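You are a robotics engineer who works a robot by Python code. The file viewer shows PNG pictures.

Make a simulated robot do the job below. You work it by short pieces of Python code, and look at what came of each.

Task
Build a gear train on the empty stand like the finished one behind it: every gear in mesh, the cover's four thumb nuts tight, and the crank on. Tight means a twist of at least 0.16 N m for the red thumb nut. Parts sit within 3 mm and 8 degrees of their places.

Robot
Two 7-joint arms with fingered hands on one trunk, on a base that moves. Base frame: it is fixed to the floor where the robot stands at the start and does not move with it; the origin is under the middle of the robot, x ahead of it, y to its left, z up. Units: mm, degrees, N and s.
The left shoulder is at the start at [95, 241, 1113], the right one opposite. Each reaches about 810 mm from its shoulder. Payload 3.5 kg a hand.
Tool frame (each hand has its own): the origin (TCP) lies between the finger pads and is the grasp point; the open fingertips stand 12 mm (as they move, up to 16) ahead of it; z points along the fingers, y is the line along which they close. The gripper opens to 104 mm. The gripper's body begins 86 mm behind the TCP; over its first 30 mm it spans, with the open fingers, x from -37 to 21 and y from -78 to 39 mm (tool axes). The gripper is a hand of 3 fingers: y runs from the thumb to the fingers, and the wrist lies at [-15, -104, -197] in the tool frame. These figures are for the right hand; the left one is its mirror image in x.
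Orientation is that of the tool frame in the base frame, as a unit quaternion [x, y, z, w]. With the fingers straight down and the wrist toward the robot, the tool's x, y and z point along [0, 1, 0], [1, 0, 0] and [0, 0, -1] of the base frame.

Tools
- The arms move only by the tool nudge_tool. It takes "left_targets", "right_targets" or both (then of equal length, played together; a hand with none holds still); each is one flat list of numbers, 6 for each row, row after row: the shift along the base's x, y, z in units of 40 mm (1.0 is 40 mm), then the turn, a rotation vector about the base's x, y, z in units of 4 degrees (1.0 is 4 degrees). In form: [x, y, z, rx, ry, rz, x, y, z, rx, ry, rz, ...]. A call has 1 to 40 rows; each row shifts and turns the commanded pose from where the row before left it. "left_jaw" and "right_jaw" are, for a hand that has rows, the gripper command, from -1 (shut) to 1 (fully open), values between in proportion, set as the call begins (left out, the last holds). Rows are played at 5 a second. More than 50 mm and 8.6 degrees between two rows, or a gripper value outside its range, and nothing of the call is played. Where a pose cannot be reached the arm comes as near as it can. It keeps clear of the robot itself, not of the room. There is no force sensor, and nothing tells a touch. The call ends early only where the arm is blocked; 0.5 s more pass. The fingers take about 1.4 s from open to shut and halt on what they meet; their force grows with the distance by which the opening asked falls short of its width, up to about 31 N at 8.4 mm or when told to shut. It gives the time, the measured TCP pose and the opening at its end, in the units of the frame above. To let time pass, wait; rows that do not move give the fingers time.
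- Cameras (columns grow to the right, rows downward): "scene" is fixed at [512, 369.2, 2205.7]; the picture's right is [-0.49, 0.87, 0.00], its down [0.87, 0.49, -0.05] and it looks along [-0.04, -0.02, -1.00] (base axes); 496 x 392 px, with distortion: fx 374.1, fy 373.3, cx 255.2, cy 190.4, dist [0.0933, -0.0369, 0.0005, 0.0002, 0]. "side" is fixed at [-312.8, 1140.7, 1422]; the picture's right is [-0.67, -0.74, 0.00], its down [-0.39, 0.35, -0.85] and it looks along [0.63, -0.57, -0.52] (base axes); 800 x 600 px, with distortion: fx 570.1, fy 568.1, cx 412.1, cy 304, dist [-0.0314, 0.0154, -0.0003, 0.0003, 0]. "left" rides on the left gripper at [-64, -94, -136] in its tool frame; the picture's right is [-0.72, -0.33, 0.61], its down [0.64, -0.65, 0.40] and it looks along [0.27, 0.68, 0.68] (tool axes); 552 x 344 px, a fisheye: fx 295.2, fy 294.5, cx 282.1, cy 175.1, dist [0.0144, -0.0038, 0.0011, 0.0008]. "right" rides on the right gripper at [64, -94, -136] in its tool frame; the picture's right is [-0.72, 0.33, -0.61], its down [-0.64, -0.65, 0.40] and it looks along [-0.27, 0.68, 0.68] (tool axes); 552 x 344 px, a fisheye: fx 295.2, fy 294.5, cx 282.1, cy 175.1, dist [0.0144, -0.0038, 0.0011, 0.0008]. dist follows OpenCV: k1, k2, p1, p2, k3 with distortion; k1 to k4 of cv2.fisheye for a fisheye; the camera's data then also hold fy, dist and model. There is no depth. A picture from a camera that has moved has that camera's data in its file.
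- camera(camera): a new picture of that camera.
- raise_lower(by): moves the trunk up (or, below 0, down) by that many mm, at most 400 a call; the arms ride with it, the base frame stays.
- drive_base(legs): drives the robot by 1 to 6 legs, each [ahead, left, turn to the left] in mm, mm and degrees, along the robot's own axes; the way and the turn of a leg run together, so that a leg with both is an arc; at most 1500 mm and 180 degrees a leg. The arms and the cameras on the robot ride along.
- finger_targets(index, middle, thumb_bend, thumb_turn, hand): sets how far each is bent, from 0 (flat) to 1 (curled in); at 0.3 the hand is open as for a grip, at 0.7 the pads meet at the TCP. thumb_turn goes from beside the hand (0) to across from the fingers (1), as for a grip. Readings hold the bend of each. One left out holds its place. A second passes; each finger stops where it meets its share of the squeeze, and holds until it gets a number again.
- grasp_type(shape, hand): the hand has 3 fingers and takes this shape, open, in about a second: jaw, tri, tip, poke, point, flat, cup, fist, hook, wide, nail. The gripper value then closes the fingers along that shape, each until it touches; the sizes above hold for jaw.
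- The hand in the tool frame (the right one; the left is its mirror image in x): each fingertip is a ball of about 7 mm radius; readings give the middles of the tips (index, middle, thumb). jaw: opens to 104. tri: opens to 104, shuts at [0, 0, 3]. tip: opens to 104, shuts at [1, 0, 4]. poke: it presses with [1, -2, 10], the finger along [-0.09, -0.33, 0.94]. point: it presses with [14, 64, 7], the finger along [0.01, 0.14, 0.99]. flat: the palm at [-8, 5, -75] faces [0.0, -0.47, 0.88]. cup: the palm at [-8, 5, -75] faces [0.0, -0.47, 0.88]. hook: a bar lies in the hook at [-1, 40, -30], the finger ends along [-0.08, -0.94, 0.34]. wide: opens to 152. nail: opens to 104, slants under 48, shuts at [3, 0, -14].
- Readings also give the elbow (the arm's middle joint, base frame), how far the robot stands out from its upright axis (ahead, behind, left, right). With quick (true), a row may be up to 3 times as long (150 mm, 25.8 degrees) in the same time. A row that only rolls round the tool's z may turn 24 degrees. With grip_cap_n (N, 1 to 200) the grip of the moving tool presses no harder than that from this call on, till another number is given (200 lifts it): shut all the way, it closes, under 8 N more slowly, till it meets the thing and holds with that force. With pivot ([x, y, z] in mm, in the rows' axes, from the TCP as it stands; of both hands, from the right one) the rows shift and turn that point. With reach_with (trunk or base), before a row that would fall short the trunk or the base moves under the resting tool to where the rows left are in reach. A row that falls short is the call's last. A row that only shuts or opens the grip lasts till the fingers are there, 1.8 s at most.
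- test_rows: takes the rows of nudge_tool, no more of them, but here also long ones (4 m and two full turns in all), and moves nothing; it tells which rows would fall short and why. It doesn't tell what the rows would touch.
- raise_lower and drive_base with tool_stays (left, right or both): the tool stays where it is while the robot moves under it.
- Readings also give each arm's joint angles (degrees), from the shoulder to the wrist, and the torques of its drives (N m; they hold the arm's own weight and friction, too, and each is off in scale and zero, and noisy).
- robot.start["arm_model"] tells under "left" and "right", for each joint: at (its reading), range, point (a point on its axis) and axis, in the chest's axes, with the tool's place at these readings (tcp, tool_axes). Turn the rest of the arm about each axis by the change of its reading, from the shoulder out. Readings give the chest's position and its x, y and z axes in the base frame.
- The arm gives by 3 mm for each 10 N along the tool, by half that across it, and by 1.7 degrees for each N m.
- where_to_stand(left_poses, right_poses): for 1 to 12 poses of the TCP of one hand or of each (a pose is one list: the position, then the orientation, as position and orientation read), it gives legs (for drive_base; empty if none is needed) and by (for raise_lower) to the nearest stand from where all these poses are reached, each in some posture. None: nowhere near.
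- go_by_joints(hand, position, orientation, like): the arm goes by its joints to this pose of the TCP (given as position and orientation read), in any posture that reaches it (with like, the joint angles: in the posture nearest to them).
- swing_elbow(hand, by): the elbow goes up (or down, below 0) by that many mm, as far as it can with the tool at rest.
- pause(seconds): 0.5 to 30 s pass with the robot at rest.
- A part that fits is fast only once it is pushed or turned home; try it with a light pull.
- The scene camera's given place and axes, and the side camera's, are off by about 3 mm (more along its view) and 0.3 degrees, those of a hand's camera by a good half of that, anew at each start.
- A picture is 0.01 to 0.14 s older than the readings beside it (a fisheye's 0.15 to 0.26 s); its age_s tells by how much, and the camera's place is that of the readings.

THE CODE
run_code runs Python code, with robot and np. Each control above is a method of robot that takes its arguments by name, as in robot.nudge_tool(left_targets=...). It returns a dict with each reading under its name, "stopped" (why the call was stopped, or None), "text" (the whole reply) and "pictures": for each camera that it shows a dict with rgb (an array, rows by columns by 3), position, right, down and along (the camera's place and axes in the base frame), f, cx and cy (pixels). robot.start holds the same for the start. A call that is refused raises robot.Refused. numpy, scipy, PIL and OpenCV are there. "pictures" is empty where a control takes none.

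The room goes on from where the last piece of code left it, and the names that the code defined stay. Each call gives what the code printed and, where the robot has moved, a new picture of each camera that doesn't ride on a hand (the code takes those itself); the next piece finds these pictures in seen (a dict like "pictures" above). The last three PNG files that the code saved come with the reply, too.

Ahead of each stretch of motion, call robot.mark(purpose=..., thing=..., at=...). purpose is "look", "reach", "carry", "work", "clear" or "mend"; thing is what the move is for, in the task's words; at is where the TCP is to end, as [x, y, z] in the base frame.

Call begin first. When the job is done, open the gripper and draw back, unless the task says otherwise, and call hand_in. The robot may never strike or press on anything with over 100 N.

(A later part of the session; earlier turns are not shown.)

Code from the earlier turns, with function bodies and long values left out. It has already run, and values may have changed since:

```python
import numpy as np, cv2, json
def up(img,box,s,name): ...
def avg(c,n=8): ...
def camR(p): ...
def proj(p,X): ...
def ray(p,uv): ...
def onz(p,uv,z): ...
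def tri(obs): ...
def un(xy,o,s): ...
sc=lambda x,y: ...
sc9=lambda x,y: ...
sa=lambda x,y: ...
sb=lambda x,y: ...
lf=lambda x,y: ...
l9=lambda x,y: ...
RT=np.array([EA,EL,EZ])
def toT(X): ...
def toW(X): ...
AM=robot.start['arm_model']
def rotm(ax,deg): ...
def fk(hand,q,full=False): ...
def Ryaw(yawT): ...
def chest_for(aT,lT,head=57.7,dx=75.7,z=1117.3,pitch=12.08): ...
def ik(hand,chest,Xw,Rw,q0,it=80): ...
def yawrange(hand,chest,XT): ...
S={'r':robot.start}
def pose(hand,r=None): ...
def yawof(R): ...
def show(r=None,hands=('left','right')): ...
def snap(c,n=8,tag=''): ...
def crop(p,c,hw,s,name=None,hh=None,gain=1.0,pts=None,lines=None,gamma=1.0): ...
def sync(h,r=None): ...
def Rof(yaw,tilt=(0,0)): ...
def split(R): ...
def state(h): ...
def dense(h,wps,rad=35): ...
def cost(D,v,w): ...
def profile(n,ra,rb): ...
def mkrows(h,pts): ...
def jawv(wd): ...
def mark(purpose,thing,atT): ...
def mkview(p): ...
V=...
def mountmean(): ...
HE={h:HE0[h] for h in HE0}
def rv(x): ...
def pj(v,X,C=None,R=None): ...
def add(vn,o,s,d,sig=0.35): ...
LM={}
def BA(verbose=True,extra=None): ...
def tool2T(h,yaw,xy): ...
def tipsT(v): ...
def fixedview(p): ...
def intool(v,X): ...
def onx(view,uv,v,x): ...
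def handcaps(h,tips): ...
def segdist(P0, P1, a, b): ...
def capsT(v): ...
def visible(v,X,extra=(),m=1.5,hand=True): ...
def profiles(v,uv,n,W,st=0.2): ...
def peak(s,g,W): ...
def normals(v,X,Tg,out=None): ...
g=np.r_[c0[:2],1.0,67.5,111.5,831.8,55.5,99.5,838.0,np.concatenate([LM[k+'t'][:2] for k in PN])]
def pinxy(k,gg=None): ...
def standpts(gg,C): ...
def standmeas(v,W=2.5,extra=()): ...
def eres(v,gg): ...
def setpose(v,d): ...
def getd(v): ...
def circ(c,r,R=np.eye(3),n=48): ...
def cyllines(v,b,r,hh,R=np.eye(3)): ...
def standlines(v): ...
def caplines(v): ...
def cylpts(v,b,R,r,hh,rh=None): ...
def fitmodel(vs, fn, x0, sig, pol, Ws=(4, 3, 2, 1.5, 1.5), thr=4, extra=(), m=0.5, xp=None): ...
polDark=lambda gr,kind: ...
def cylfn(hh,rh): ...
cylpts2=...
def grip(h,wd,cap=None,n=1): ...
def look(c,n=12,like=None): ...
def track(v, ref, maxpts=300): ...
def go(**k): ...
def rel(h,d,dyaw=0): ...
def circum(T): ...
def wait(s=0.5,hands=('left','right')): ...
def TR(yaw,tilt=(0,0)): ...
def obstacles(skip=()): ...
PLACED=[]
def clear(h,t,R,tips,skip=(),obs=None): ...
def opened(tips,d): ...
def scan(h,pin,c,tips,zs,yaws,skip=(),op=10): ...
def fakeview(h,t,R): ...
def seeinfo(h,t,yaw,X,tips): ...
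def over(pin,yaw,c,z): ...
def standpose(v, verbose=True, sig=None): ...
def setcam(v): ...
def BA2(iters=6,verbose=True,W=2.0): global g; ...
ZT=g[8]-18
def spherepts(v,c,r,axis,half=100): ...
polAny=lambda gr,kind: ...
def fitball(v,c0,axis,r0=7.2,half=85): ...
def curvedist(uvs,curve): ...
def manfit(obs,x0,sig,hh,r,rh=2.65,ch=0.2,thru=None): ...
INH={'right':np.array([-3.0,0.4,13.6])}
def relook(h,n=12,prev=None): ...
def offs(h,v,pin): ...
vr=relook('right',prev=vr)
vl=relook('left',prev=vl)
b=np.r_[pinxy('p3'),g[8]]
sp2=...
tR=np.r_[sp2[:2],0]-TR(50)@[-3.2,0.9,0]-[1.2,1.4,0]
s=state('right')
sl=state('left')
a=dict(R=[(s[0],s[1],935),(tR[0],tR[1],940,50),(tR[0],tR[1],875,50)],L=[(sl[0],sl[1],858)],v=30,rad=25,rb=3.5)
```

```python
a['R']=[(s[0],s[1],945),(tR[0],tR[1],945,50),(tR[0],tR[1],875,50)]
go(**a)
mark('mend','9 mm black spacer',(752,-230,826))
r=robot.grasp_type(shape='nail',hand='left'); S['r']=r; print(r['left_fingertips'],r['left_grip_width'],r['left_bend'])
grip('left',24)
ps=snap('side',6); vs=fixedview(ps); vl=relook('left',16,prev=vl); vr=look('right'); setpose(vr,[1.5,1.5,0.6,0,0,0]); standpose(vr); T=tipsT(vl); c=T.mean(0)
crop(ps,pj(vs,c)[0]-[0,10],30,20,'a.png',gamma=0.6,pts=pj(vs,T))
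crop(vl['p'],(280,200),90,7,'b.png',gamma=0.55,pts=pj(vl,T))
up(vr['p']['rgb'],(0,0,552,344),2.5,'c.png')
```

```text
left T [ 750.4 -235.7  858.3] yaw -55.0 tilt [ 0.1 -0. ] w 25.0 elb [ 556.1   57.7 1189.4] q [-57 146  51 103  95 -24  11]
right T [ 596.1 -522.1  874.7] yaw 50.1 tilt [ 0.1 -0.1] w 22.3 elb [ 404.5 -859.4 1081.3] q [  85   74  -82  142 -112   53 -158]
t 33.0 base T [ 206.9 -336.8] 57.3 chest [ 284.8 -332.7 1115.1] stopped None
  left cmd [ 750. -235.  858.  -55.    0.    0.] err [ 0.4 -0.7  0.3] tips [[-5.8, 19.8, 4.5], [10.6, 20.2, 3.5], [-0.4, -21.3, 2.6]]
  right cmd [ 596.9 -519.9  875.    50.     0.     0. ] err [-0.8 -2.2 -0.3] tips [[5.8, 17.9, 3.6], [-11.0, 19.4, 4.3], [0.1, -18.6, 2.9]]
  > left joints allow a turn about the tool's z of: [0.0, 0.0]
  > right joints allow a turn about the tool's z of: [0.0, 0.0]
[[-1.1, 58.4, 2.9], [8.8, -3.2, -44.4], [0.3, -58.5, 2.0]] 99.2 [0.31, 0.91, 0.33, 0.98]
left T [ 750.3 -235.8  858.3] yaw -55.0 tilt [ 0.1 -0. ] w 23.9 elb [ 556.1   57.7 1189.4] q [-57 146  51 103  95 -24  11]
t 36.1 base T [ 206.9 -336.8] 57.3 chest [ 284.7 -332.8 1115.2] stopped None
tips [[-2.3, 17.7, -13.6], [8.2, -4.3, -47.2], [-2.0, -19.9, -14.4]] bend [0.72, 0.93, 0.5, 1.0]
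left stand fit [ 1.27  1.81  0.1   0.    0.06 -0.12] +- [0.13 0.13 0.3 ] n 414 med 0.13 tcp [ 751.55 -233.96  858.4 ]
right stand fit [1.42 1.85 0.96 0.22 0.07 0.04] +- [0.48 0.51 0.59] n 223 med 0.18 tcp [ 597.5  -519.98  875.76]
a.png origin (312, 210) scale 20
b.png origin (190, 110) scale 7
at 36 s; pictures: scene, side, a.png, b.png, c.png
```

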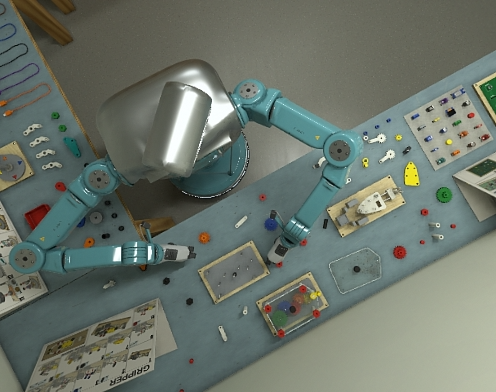

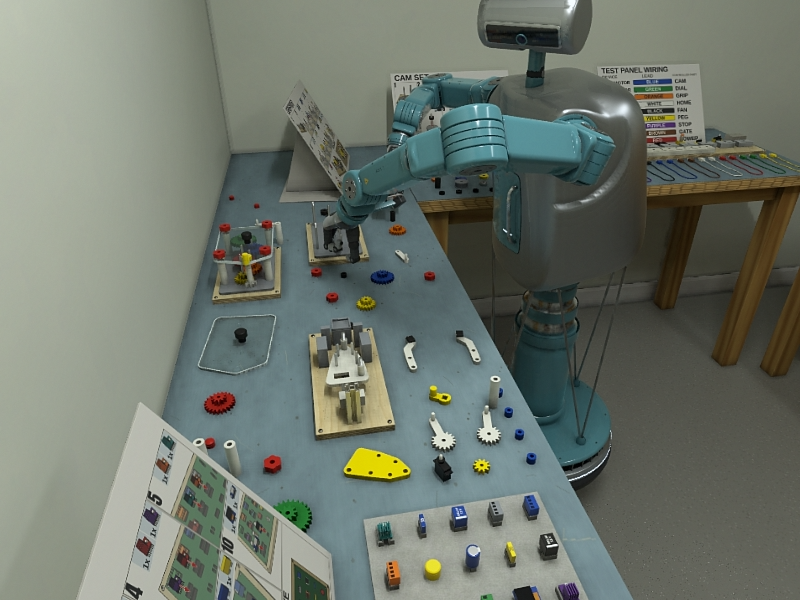

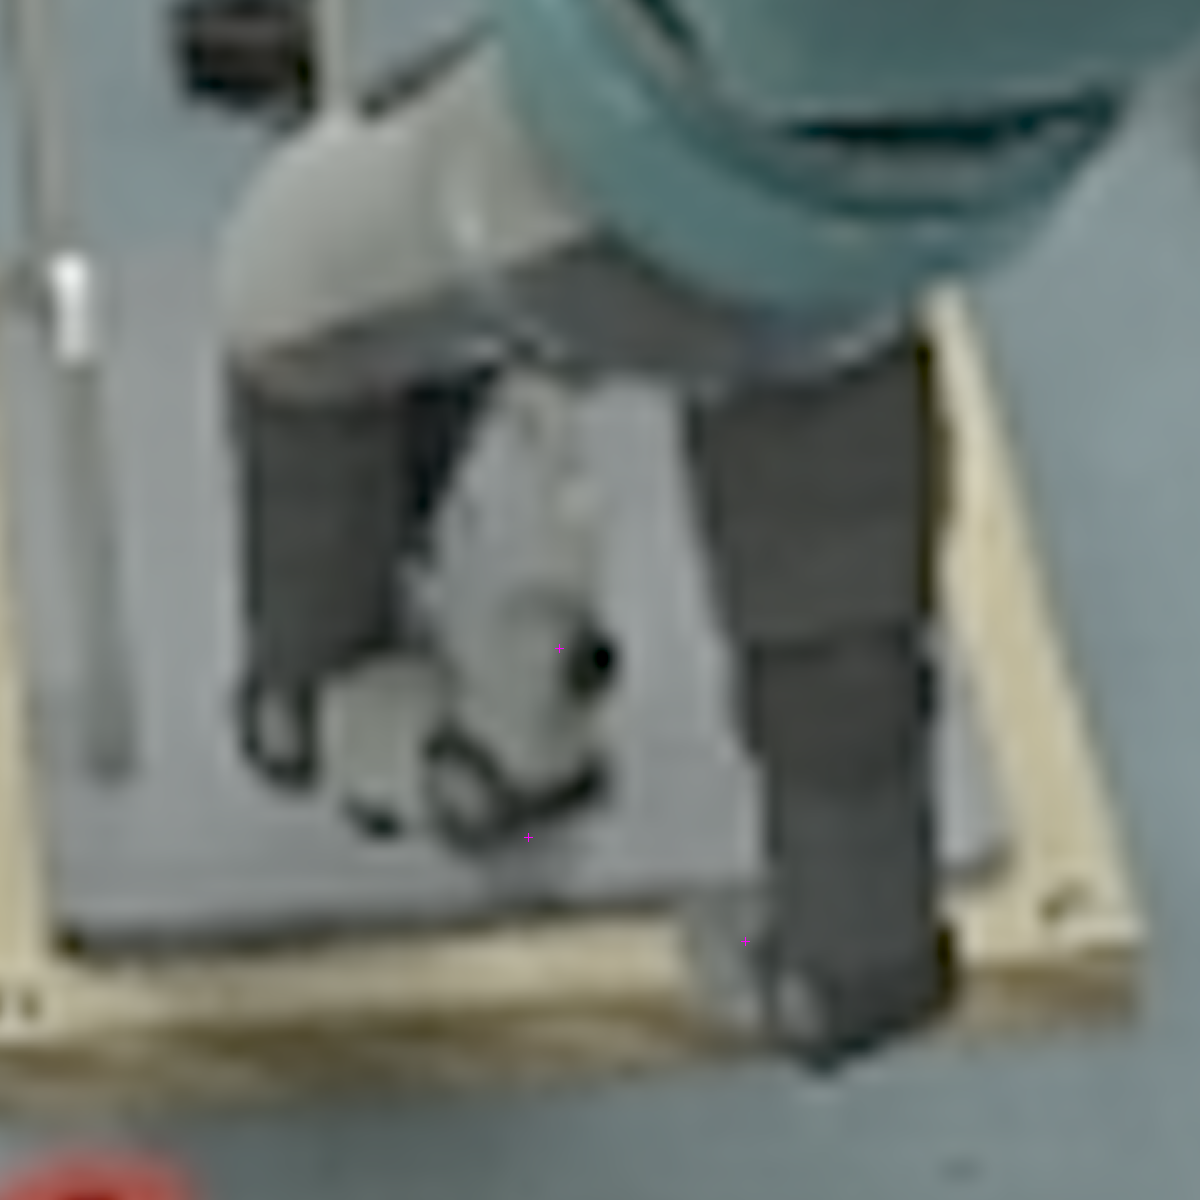

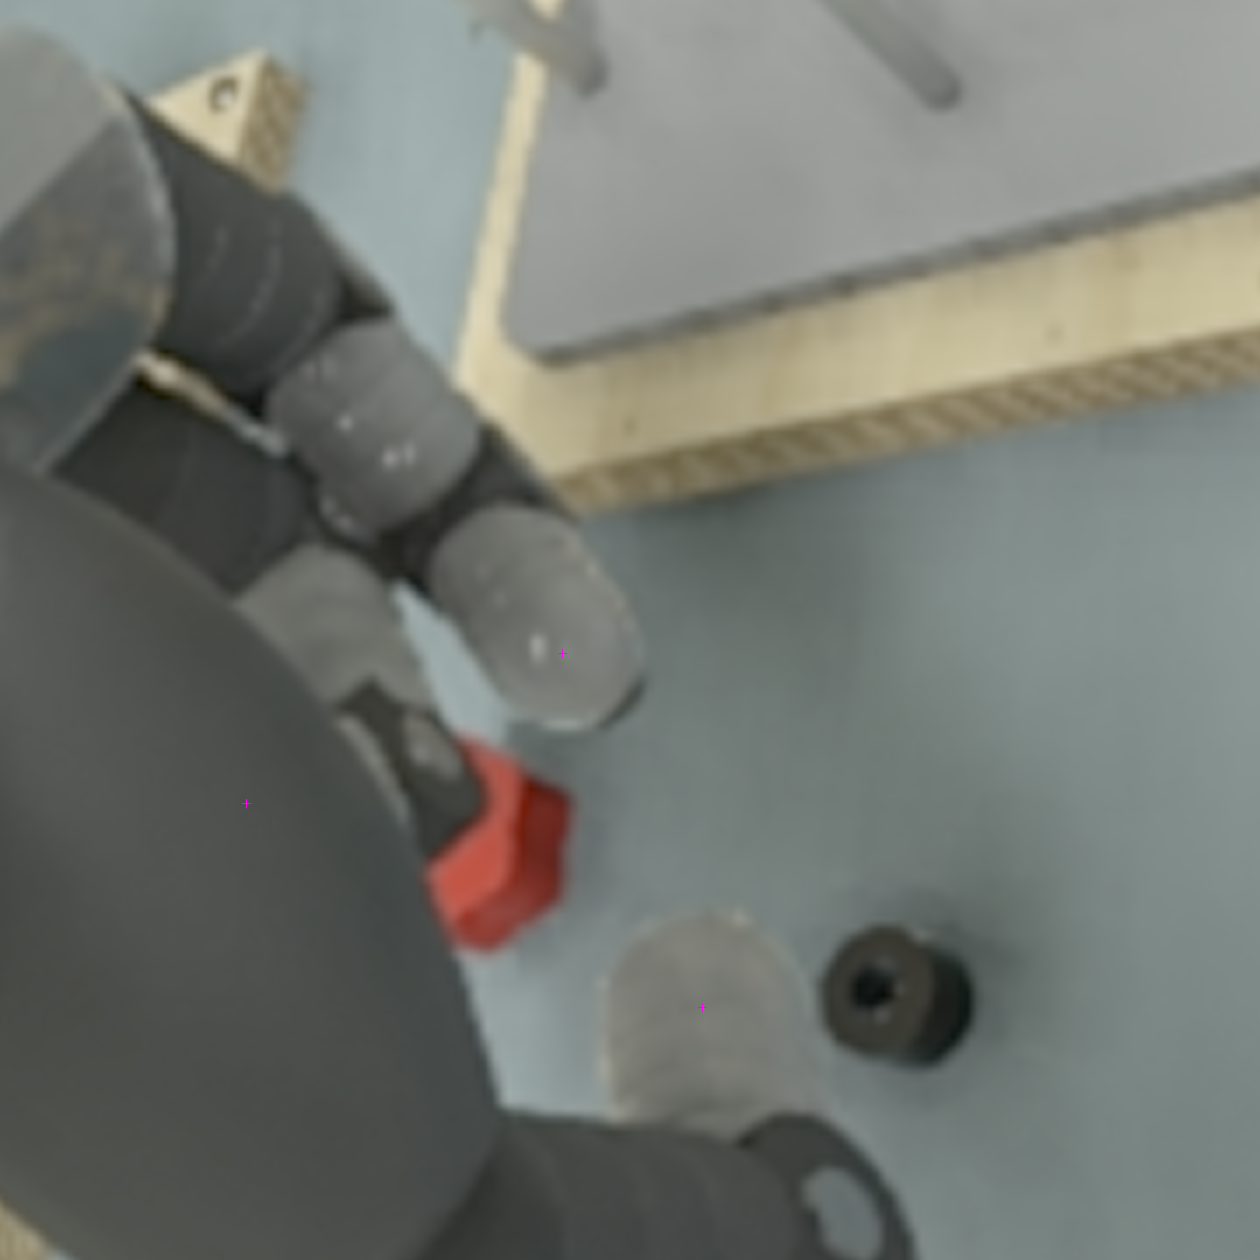

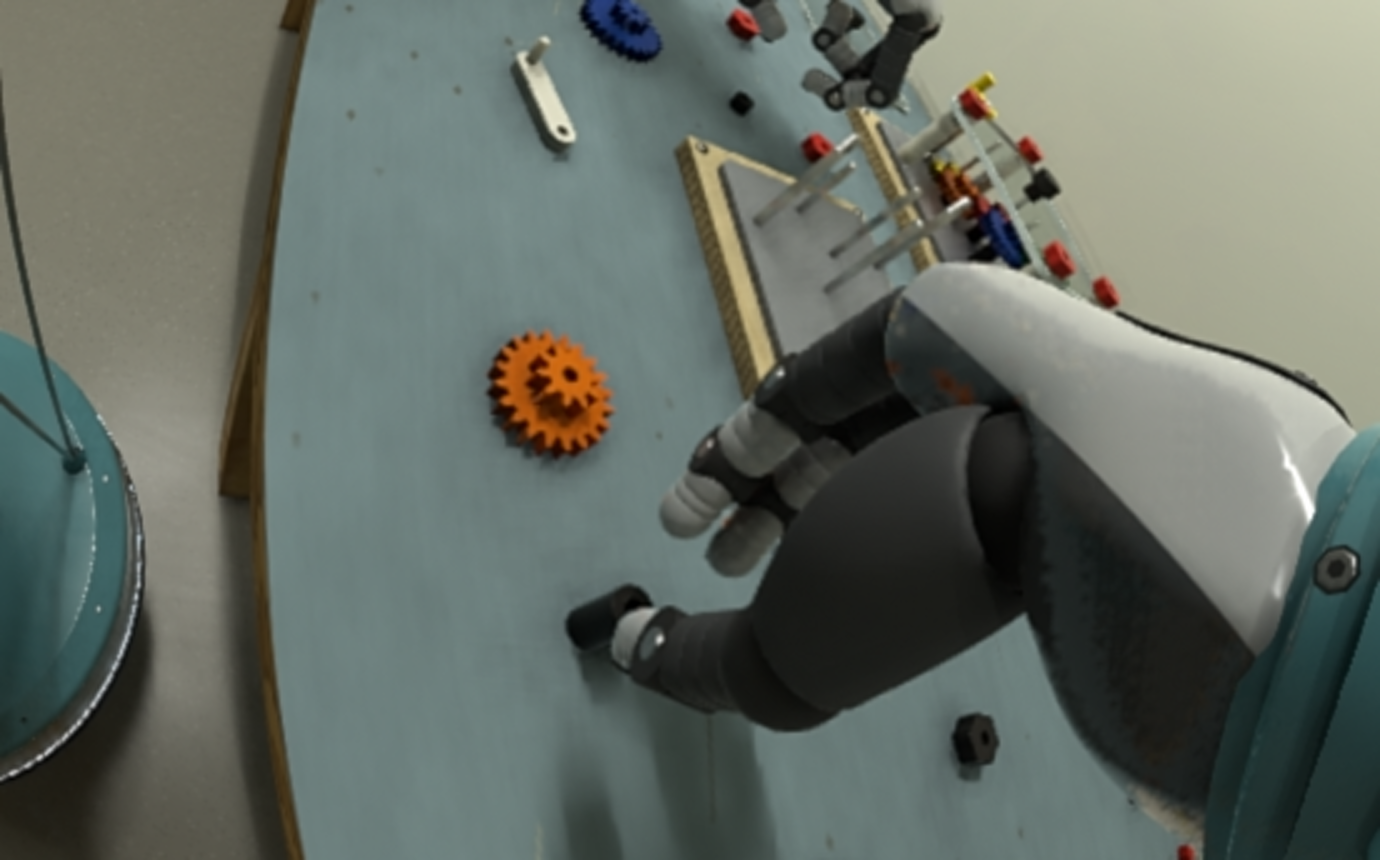

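```python
def chestnow(r=None):
    r=r or S['r']; return np.array(r['chest position']),np.array(r['chest axes']).T if False else np.array(r['chest axes'])
ch=chestnow(); print(ch[1])
def chestnow(r=None):
    r=r or S['r']; A=np.array(r['chest axes']).T; u,s_,vt=np.linalg.svd(A); return np.array(r['chest position']),u@vt
ch=chestnow()
for h in('left','right'):
    T_,R_=fk(h,S['r'][h+'_joint angles']); print(h,toT(ch[0]+ch[1]@T_),toT(pose(h)[0]))
def family(h,ch,XT,R,n=150,seed=0):
    rng=np.random.default_rng(seed); rg=np.array(AM[h]['range']); out=[]
    for i in range(n):
        q,e,el=ik(h,ch,toW(XT),R,rng.uniform(rg[:,0],rg[:,1]),60)
        if e<0.5: out.append((q,el))
    return out
def margin(h,q): rg=np.array(AM[h]['range']); return np.min(np.minimum(q-rg[:,0],rg[:,1]-q))
F=family('left',ch,(750,-235,950),Ryaw(-55),120)
for q,el in sorted(F,key=lambda a:(a[0][5]>0,a[1][2]))[::3]: print(np.round(q),'elbow',el,'margin %.0f'%margin('left',q))
```

```text
[[ 0.5  0.8 -0.2]
 [-0.8  0.5  0. ]
 [ 0.1  0.2  1. ]]
left [ 750.7 -236.   858. ] [ 750.3 -235.8  858.3]
right [ 596.1 -520.7  875.2] [ 596.1 -521.8  874.8]
[  60.    9.  -17.  104.   47. -110.  -12.] elbow [546.4 -54.6 931.5] margin 5
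[ 66.  21. -29. 104.  59. -99.  -4.] elbow [550.6   1.5 960.1] margin 16
[ 69.  26. -36. 104.  64. -93.  -1.] elbow [551.7  24.5 979.1] margin 22
[ 76.  32. -46. 104.  70. -84.   3.] elbow [ 552.1   51.  1009.6] margin 31
[ 85.  38. -60. 104.  77. -75.   6.] elbow [ 551.2   73.2 1048.9] margin 40
[ 96.  42. -75. 104.  84. -65.   8.] elbow [ 548.9   86.6 1092.1] margin 40
[108.  43. -91. 104.  90. -55.   8.] elbow [ 545.4   90.6 1136.2] margin 40
[ 127.   40. -116.  104.  103.  -40.    6.] elbow [ 537.7   78.6 1203.1] margin 31
[-48. 143.  57. 104. 108. -35.   4.] elbow [ 534.9   70.2 1223.3] margin 4
[-46. 144.  54. 104. 111. -33.   2.] elbow [ 533.4   65.3 1232.8] margin 3
[-44. 145.  52. 104. 113. -31.   1.] elbow [ 532.3   61.5 1239.6] margin 2
[  59.    6.  -14.  104. -136.  112.  165.] elbow [545.  -68.7 927.4] margin 3
[  61.   11.  -18.  104. -131.  108.  169.] elbow [547.1 -46.7 934.3] margin 3
at 36 s; pictures: none, as the robot has not moved
```

```python
def sim(h,q0,q1,ch,n=11):
    for s in np.linspace(0,1,n):
        q=np.array(q0)*(1-s)+np.array(q1)*s; T_,R_,pts,_=fk(h,q,True); t=toT(ch[0]+ch[1]@T_); R=RT@ch[1]@R_
        print(round(s,1),'tcp',t,'z axis',R[:,2],'elbow',toT(ch[0]+ch[1]@pts[3]),'cam',t+R@HE[h][0])
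q0,e,_=ik('left',ch,toW((750,-235,930)),Ryaw(-55),S['r']['left_joint angles']); print(q0,e)
q1,e,_=ik('left',ch,toW((750,-235,930)),Ryaw(-55),[96,42,-75,104,84,-65,8]); print(q1,e)
sim('left',q0,q1,ch)
```

```text
[-49.7 143.2  55.6 104.6 105.2 -32.4   5.1] 0.10637177844957196
[ 94.   42.  -76.2 104.6  81.6 -62.8   7.5] 0.0017298187271228103
0.0 tcp [ 749.9 -235.   930.1] z axis [ 0. -0. -1.] elbow [ 539.2   68.3 1217. ] cam [ 640.7 -195.3 1067. ]
0.1 tcp [ 783.3 -103.5  966.5] z axis [ 0.1  0.1 -1. ] elbow [ 482.9  113.9 1243.9] cam [ 657.3 -105.8 1094.4]
0.2 tcp [778.7   9.7 992.6] z axis [ 0.1  0.2 -1. ] elbow [ 423.5  152.5 1244.5] cam [ 650.6  -23.9 1113.8]
0.3 tcp [753.9  89.1 993.3] z axis [ 0.1  0.1 -1. ] elbow [ 372.6  182.2 1219.9] cam [ 631.3   39.2 1114.6]
0.4 tcp [730.  125.2 969.2] z axis [ 0.1  0.  -1. ] elbow [ 340.2  201.4 1176.5] cam [ 613.8   75.  1096.7]
0.5 tcp [721.  116.4 933.7] z axis [ 0.1 -0.1 -1. ] elbow [ 332.7  209.1 1124.4] cam [ 608.6   79.8 1068.9]
0.6 tcp [728.5  68.5 903.5] z axis [ 0.  -0.2 -1. ] elbow [ 351.3  205.  1075.6] cam [ 617.5   54.5 1043.9]
0.7 tcp [744.   -6.2 890.5] z axis [-0.  -0.3 -1. ] elbow [ 391.6  189.6 1041.3] cam [ 634.2    4.4 1032.1]
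0.8 tcp [755.7 -92.1 895.7] z axis [-0.1 -0.3 -1. ] elbow [ 445.1  163.8 1029.7] cam [ 648.1  -61.2 1036.1]
0.9 tcp [ 756.8 -172.9  911.9] z axis [-0.1 -0.2 -1. ] elbow [ 500.7  129.3 1044.2] cam [ 650.9 -131.4 1050.8]
1.0 tcp [ 750. -235.  930.] z axis [ 0. -0. -1.] elbow [ 547.2   87.8 1083.1] cam [ 640.8 -195.4 1067. ]
at 36 s; pictures: none, as the robot has not moved
```

```python
with np.printoptions(precision=2):
    x,sd,ms,q=fitmodel([vr],cylfn(27,2.7),[*sp2[:2],ZT,0,0,6.47],[3,3,0.05,.05,.05,0.02],polDark); print(x,sd,q,'tool',intool(vr,x[:3]))
e=intool(vr,x[:3])-[-3.0,0.8,15.0]; d=vr['Rt']@e; print(d)
mark('reach','27 mm black spacer',state('right')[:3]+d)
go(R=[rel('right',(d[0],d[1],-10)),rel('right',d)],rw=38,v=9,rad=5)
vr=look('right'); setpose(vr,[1.5,1.5,0.6,0,0,0]); standpose(vr)
with np.printoptions(precision=2):
    x,sd,ms,q=fitmodel([vr],cylfn(27,2.7),[*sp2[:2],ZT,0,0,6.47],[3,3,0.05,.05,.05,0.02],polDark); print(x,sd,q,'tool',intool(vr,x[:3]))
crop(vr['p'],(275,225),50,12,'a.png',gamma=0.55,lines=cyllines(vr,x[:3],6.5,27),pts=pj(vr,tipsT(vr)));
```

```text
[ 601.25 -520.91  819.66    0.01   -0.      6.47] [0.09 0.05 0.05 0.05 0.05 0.02] (84, 0.12) tool [-3.65  1.46 56.1 ]
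[  0.9   0.3 -41.1]
right T [ 597.3 -520.1  833.5] yaw 50.1 tilt [ 0.1 -0.1] w 37.3 elb [ 410.  -854.3 1066.4] q [  79   73  -85  140 -121   49 -157]
t 37.8 base T [ 206.9 -336.8] 57.3 chest [ 284.7 -332.8 1115.2] stopped None
  right cmd [ 597.8 -519.6  833.9   50.     0.     0. ] err [-0.5 -0.5 -0.4] tips [[5.5, 26.2, 4.2], [-10.6, 26.3, 4.2], [0.5, -27.2, 2.7]]
  > right joints allow a turn about the tool's z of: [10.0, -10.0]
right stand fit [ 1.36  1.68  1.83  0.17  0.01 -0.03] +- [0.49 0.51 0.5 ] n 224 med 0.20 tcp [ 598.7  -518.41  835.33]
[ 601.49 -519.85  819.65    0.01   -0.01    6.45] [0.07 0.04 0.05 0.05 0.05 0.02] (126, 0.19) tool [-3.09  0.62 15.67]
a.png origin (225, 175) scale 12
at 38 s; pictures: scene, side, a.png
```

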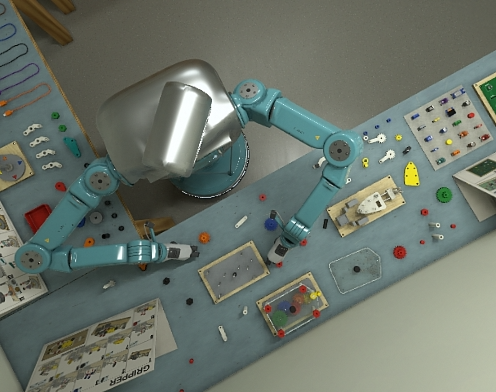

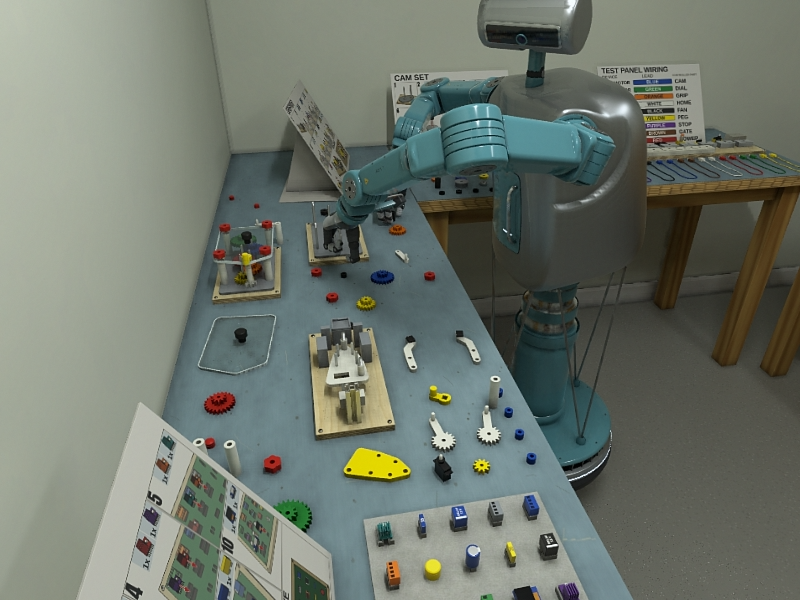

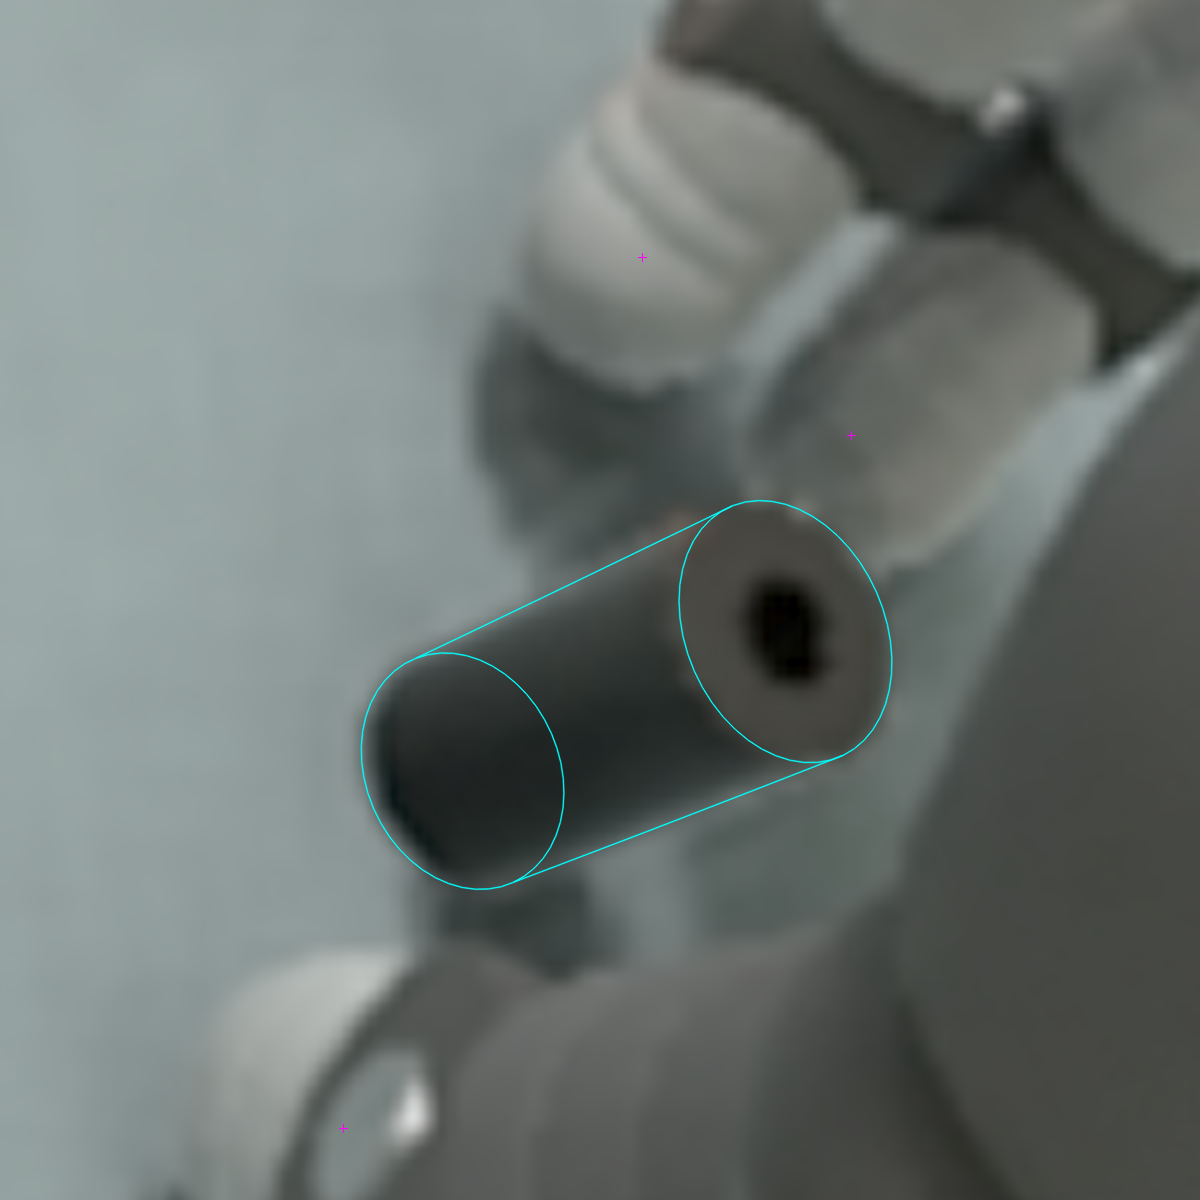

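```python
vpre=vr; bpre=x[:3].copy()
grip('right',0,cap=8,n=2)
vr=look('right'); track(vr,vpre); print(circum(S['r']['right_fingertips']),intool(vr,bpre))
crop(vr['p'],(275,225),35,17,'a.png',gamma=0.55,lines=cyllines(vr,bpre,6.5,27),pts=pj(vr,tipsT(vr)));
scan('right','p4',(-3.1,0.6),S['r']['right_fingertips'],(880,865,853),(-10,0,10,20,30),op=16)
```

```text
right T [ 597.4 -520.2  833.8] yaw 50.1 tilt [ 0.1 -0.1] w 4.8 elb [ 407.8 -857.  1066.7] q [  79   73  -85  140 -121   49 -157]
t 39.8 base T [ 206.9 -336.8] 57.3 chest [ 284.6 -332.8 1115.2] stopped None
tips [[5.8, 8.8, 4.4], [-11.0, 7.1, 4.6], [1.4, -12.8, 3.5]] bend [0.69, 0.69, 0.67, 1.0]
track 91 shift [-0.03 -0.2  -0.85 -0.05  0.05 -0.07] med flow 0.98482275
[-1.7 -0.9 12.3] [-3.   0.8 14.8]
a.png origin (240, 190) scale 17
right p4 yaw -10 [(6.1, 'p5'), (6.1, 'p5'), (5.6, 'p5')]
right p4 yaw 0 [(8.4, 'p3'), (8.4, 'p3'), (6.3, 'p3')]
right p4 yaw 10 [(4.3, 'p3'), (3.4, 'p3'), (2.2, 'p3')]
right p4 yaw 20 [(0.0, 'p3'), (-2.0, 'p3'), (-2.9, 'p3')]
right p4 yaw 30 [(-4.5, 'p3'), (-6.9, 'p3'), (-7.9, 'p3')]
at 40 s; pictures: scene, side, a.png
```

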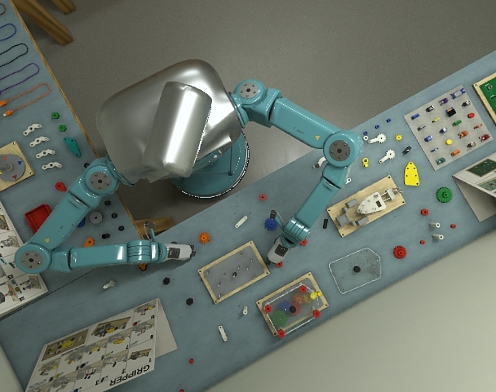

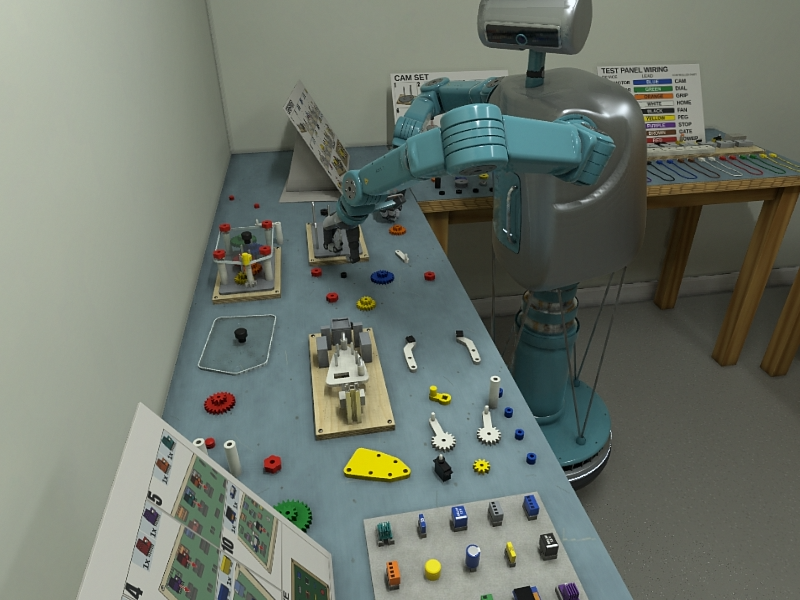

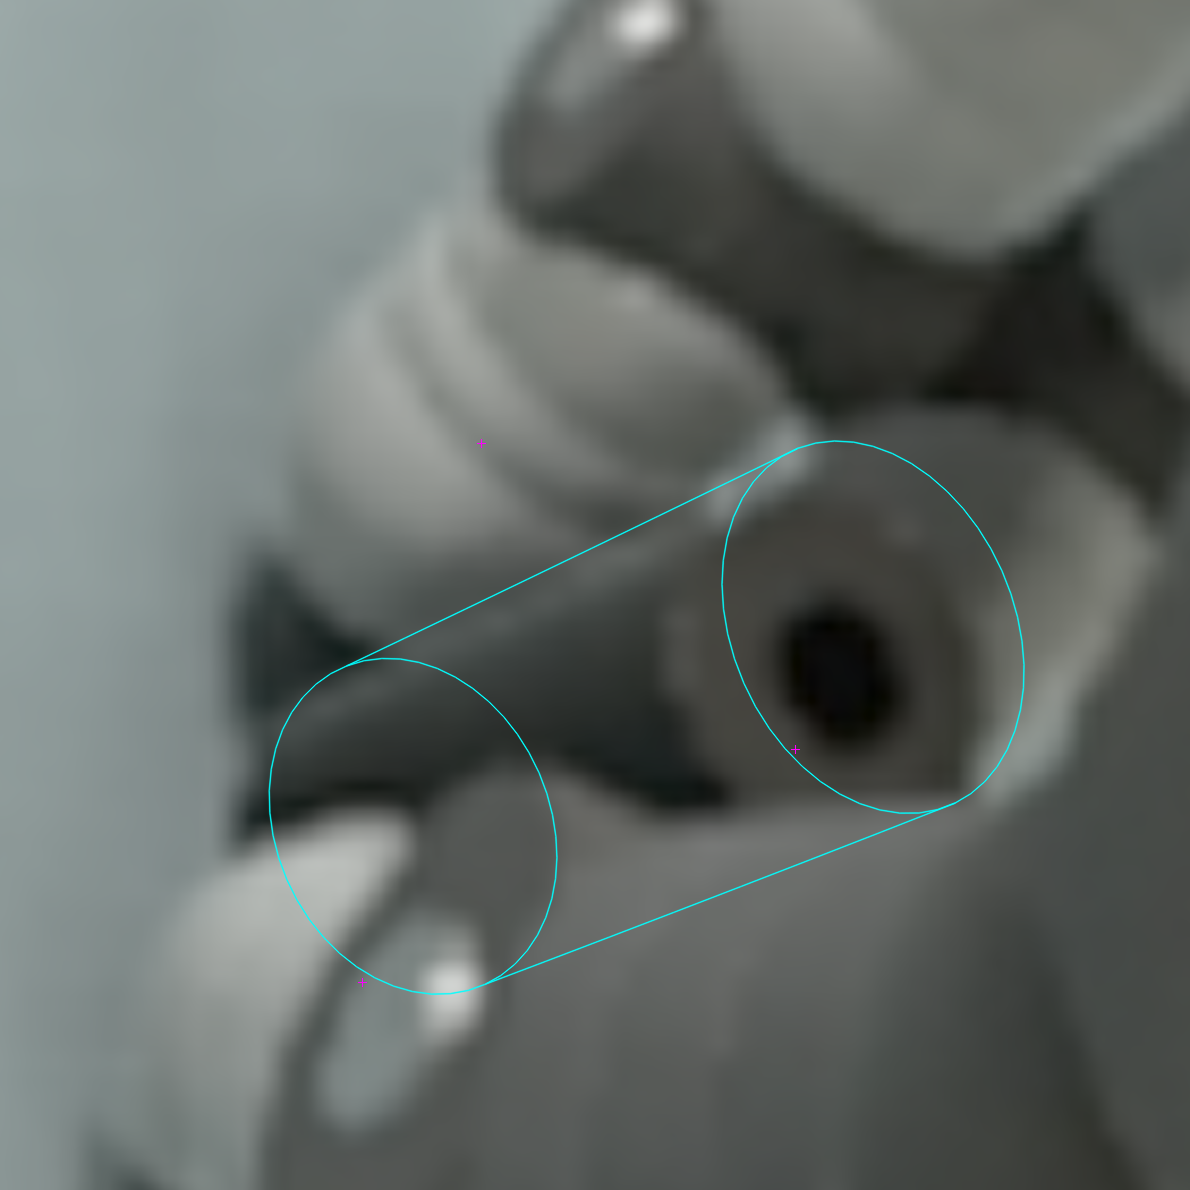

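```python
INH['right']=np.array([-2.0,-1.0,14.6])
tR=over('p4',-3,INH['right'],895.7+14.6+6)-[1.9,2.0,0]
mark('carry','27 mm black spacer',(tR[0],tR[1],853))
s=state('right'); sl=state('left')
go(R=[(s[0],s[1],948,45),(tR[0],tR[1],948,-3),(*tR,-3)],L=[(748,-228,905,-55)],v=30,rad=25,rb=3.5)
vr=look('right',16); setpose(vr,[2,2,0,0,-0.1,0]); standpose(vr,sig=np.array([2.5]*3+[0.25]*3)); vl=relook('left',16,prev=vl)
o=offs('right',vr,'p4'); b=vr['t']+vr['Rt']@INH['right']
crop(vl['p'],pj(vl,b+[0,0,12])[0],30,20,'a.png',gamma=0.55,lines=cyllines(vl,b,6.5,27))
crop(vr['p'],(275,228),30,20,'b.png',gamma=0.55,lines=cyllines(vr,b,6.5,27)); print(circum(S['r']['right_fingertips']))
```

```text
left T [ 747.6 -228.4  905.1] yaw -55.0 tilt [ 0.1 -0. ] w 24.3 elb [ 539.7   72.1 1202.8] q [-53 142  55 105 101 -30   6]
right T [ 745.5 -433.3  917.1] yaw -2.9 tilt [ 0.3 -0.1] w 4.5 elb [ 573.5 -711.4 1083.4] q [  95   32  -82  114 -130   92  -99]
t 42.8 base T [ 206.9 -336.8] 57.3 chest [ 282.8 -333.2 1117.5] stopped None
  left cmd [ 748. -228.  905.  -55.    0.    0.] err [-0.4 -0.4  0.1] tips [[-2.2, 18.9, -14.1], [9.1, -3.6, -46.6], [-2.0, -19.9, -14.4]]
  right cmd [ 747.7 -433.9  916.3   -3.     0.     0. ] err [-2.2  0.6  0.8] tips [[5.9, 7.7, 2.7], [-11.0, 7.1, 4.6], [1.1, -12.7, 3.2]]
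  > left joints allow a turn about the tool's z of: [40.0, 0.0]
  > right joints allow a turn about the tool's z of: [300.0, -50.0]
right stand fit [ 2.79  1.79  0.4  -0.01  0.1  -0.1 ] +- [0.12 0.08 0.17] n 422 med 0.14 tcp [ 748.28 -431.51  917.5 ]
left stand fit [ 1.8   1.95 -0.37 -0.02  0.01 -0.18] +- [0.14 0.11 0.37] n 532 med 0.14 tcp [ 749.4  -226.4   904.73]
part bottom [ 747.2 -433.4  902.9] pin-part [ 1.3 -0.4] gap 7.2
a.png origin (284, -19) scale 20
b.png origin (245, 198) scale 20
[-2.2 -1.1 12. ]
at 43 s; pictures: scene, side, a.png, b.png
```

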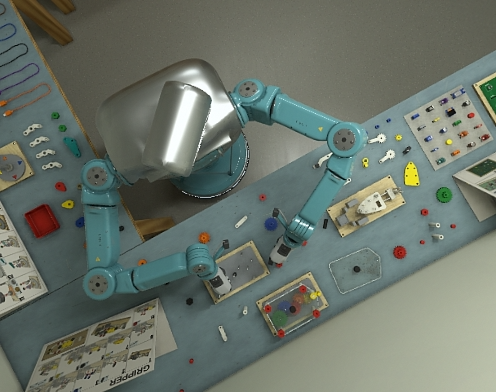

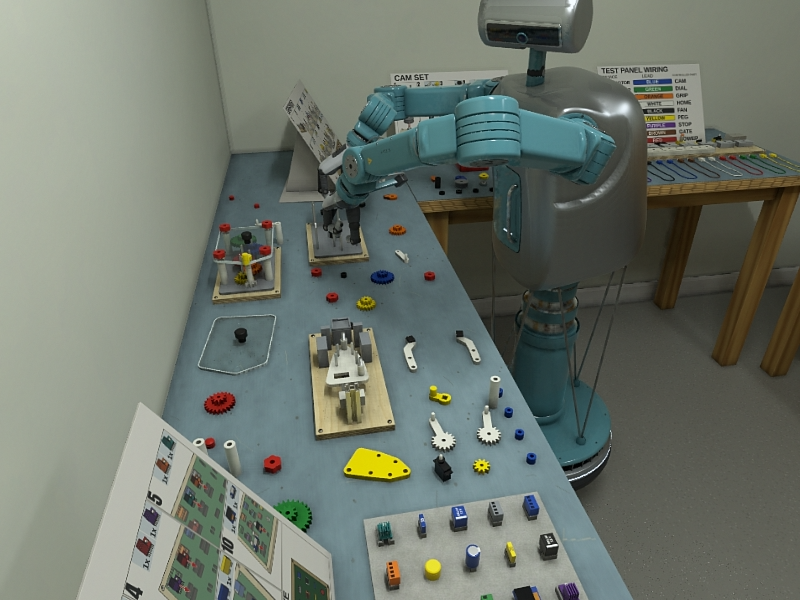

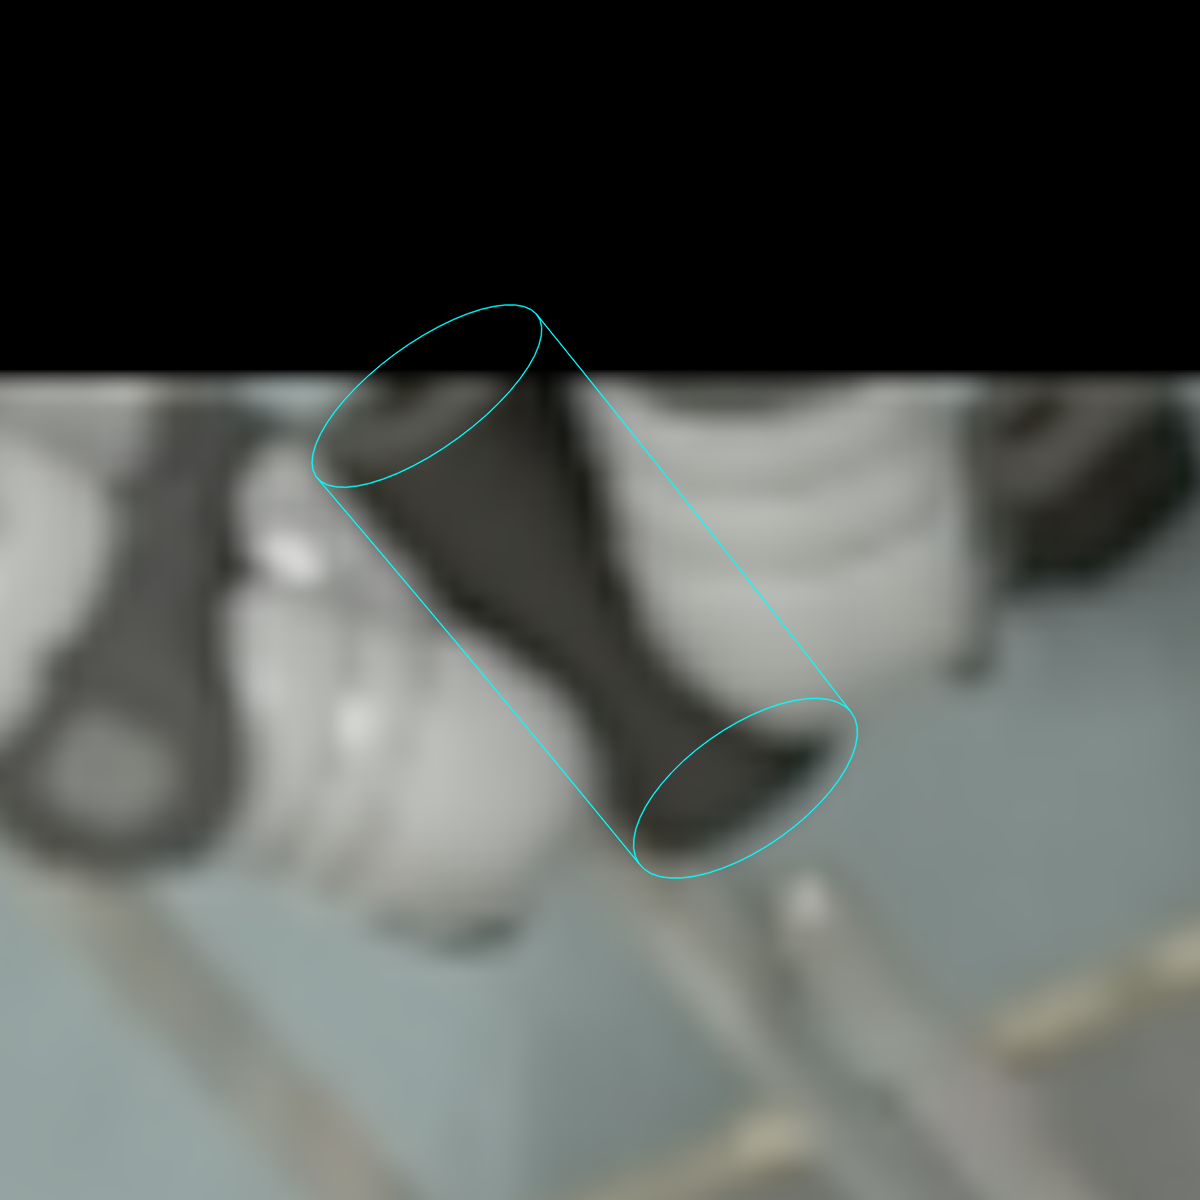

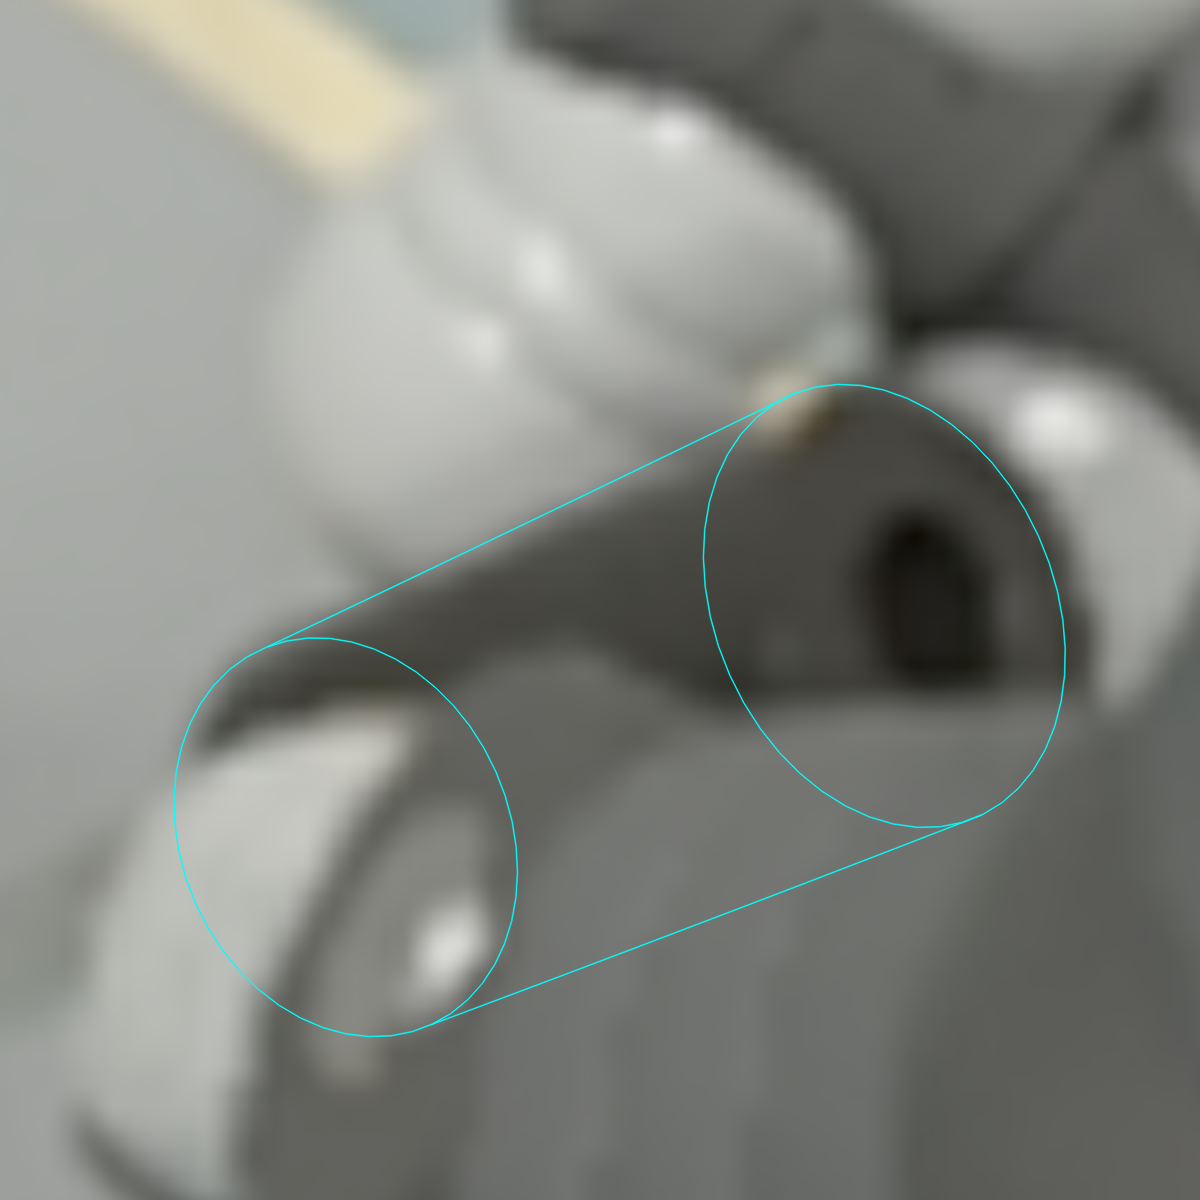

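```python
obs=[(vl,(284,-19),20,'bot',[(655,865),(720,845),(785,800),(835,748)]),(vl,(284,-19),20,'side',[(345,495),(400,560)]),(vl,(284,-19),20,'top',[(400,470),(470,425),(322,455)]),
 (vr,(245,198),20,'c',[(925,615)]),(vr,(245,198),20,'top',[(890,392),(980,450),(1050,520),(1088,620)]),(vr,(245,198),20,'bot',[(195,740),(230,675)]),(vr,(245,198),20,'side',[(330,618),(600,500),(700,455)])]
c=circum(S['r']['right_fingertips'])
x=manfit(obs,np.r_[b,0,0],np.array([2,2,2,3,3]),27,6.5,thru=(vr['t']+vr['Rt']@[c[0],c[1],3.5],0.6))
INH['right']=intool(vr,x[:3]); print(INH['right']); o=offs('right',vr,'p4')
def shrink(o,k=0.4):
    n=np.linalg.norm(o[:2]); return o[:2]*max(0.5,(n-k)/n)
c2=shrink(o)
go(R=[rel('right',(c2[0],c2[1],-(o[2]-2.0)))],nmin=2)
vr=relook('right',prev=vr); o=offs('right',vr,'p4')
```

```text
fit [ 747.3  -433.37  903.44    1.57   -0.35] +- [0.4  0.25 0.28 0.75 1.04] res [-0.1  0.2  0.4  0.1 -0.3 -0.4 -0.8 -0.7  0.4 -0.3 -0.1 -0.5  0.2 -0.3 -0.5 -0.4 -0.3 -0.1 -0.   0.1 -0.2 -0. ]
[-2.  -0.9 14.1]
part bottom [ 747.3 -433.4  903.4] pin-part [ 1.2 -0.4] gap 7.8
right T [ 747.2 -434.6  910.8] yaw -2.9 tilt [ 0.3 -0.1] w 4.5 elb [ 570.5 -715.5 1080.6] q [  94   33  -82  114 -131   91  -99]
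t 43.6 base T [ 206.9 -336.8] 57.3 chest [ 282.9 -333.3 1117.5] stopped None
  right cmd [ 748.5 -434.2  910.5   -3.     0.     0. ] err [-1.3 -0.4  0.3] tips [[5.9, 7.7, 2.7], [-11.0, 7.1, 4.6], [1.1, -12.7, 3.2]]
  > right joints allow a turn about the tool's z of: [300.0, -50.0]
right stand fit [ 2.2   2.51  1.04 -0.03  0.1  -0.01] +- [0.11 0.07 0.17] n 411 med 0.13 tcp [ 749.43 -432.04  911.84]
part bottom [ 748.5 -433.9  897.8] pin-part [0.1 0.1] gap 2.1
at 44 s; pictures: scene, side
```

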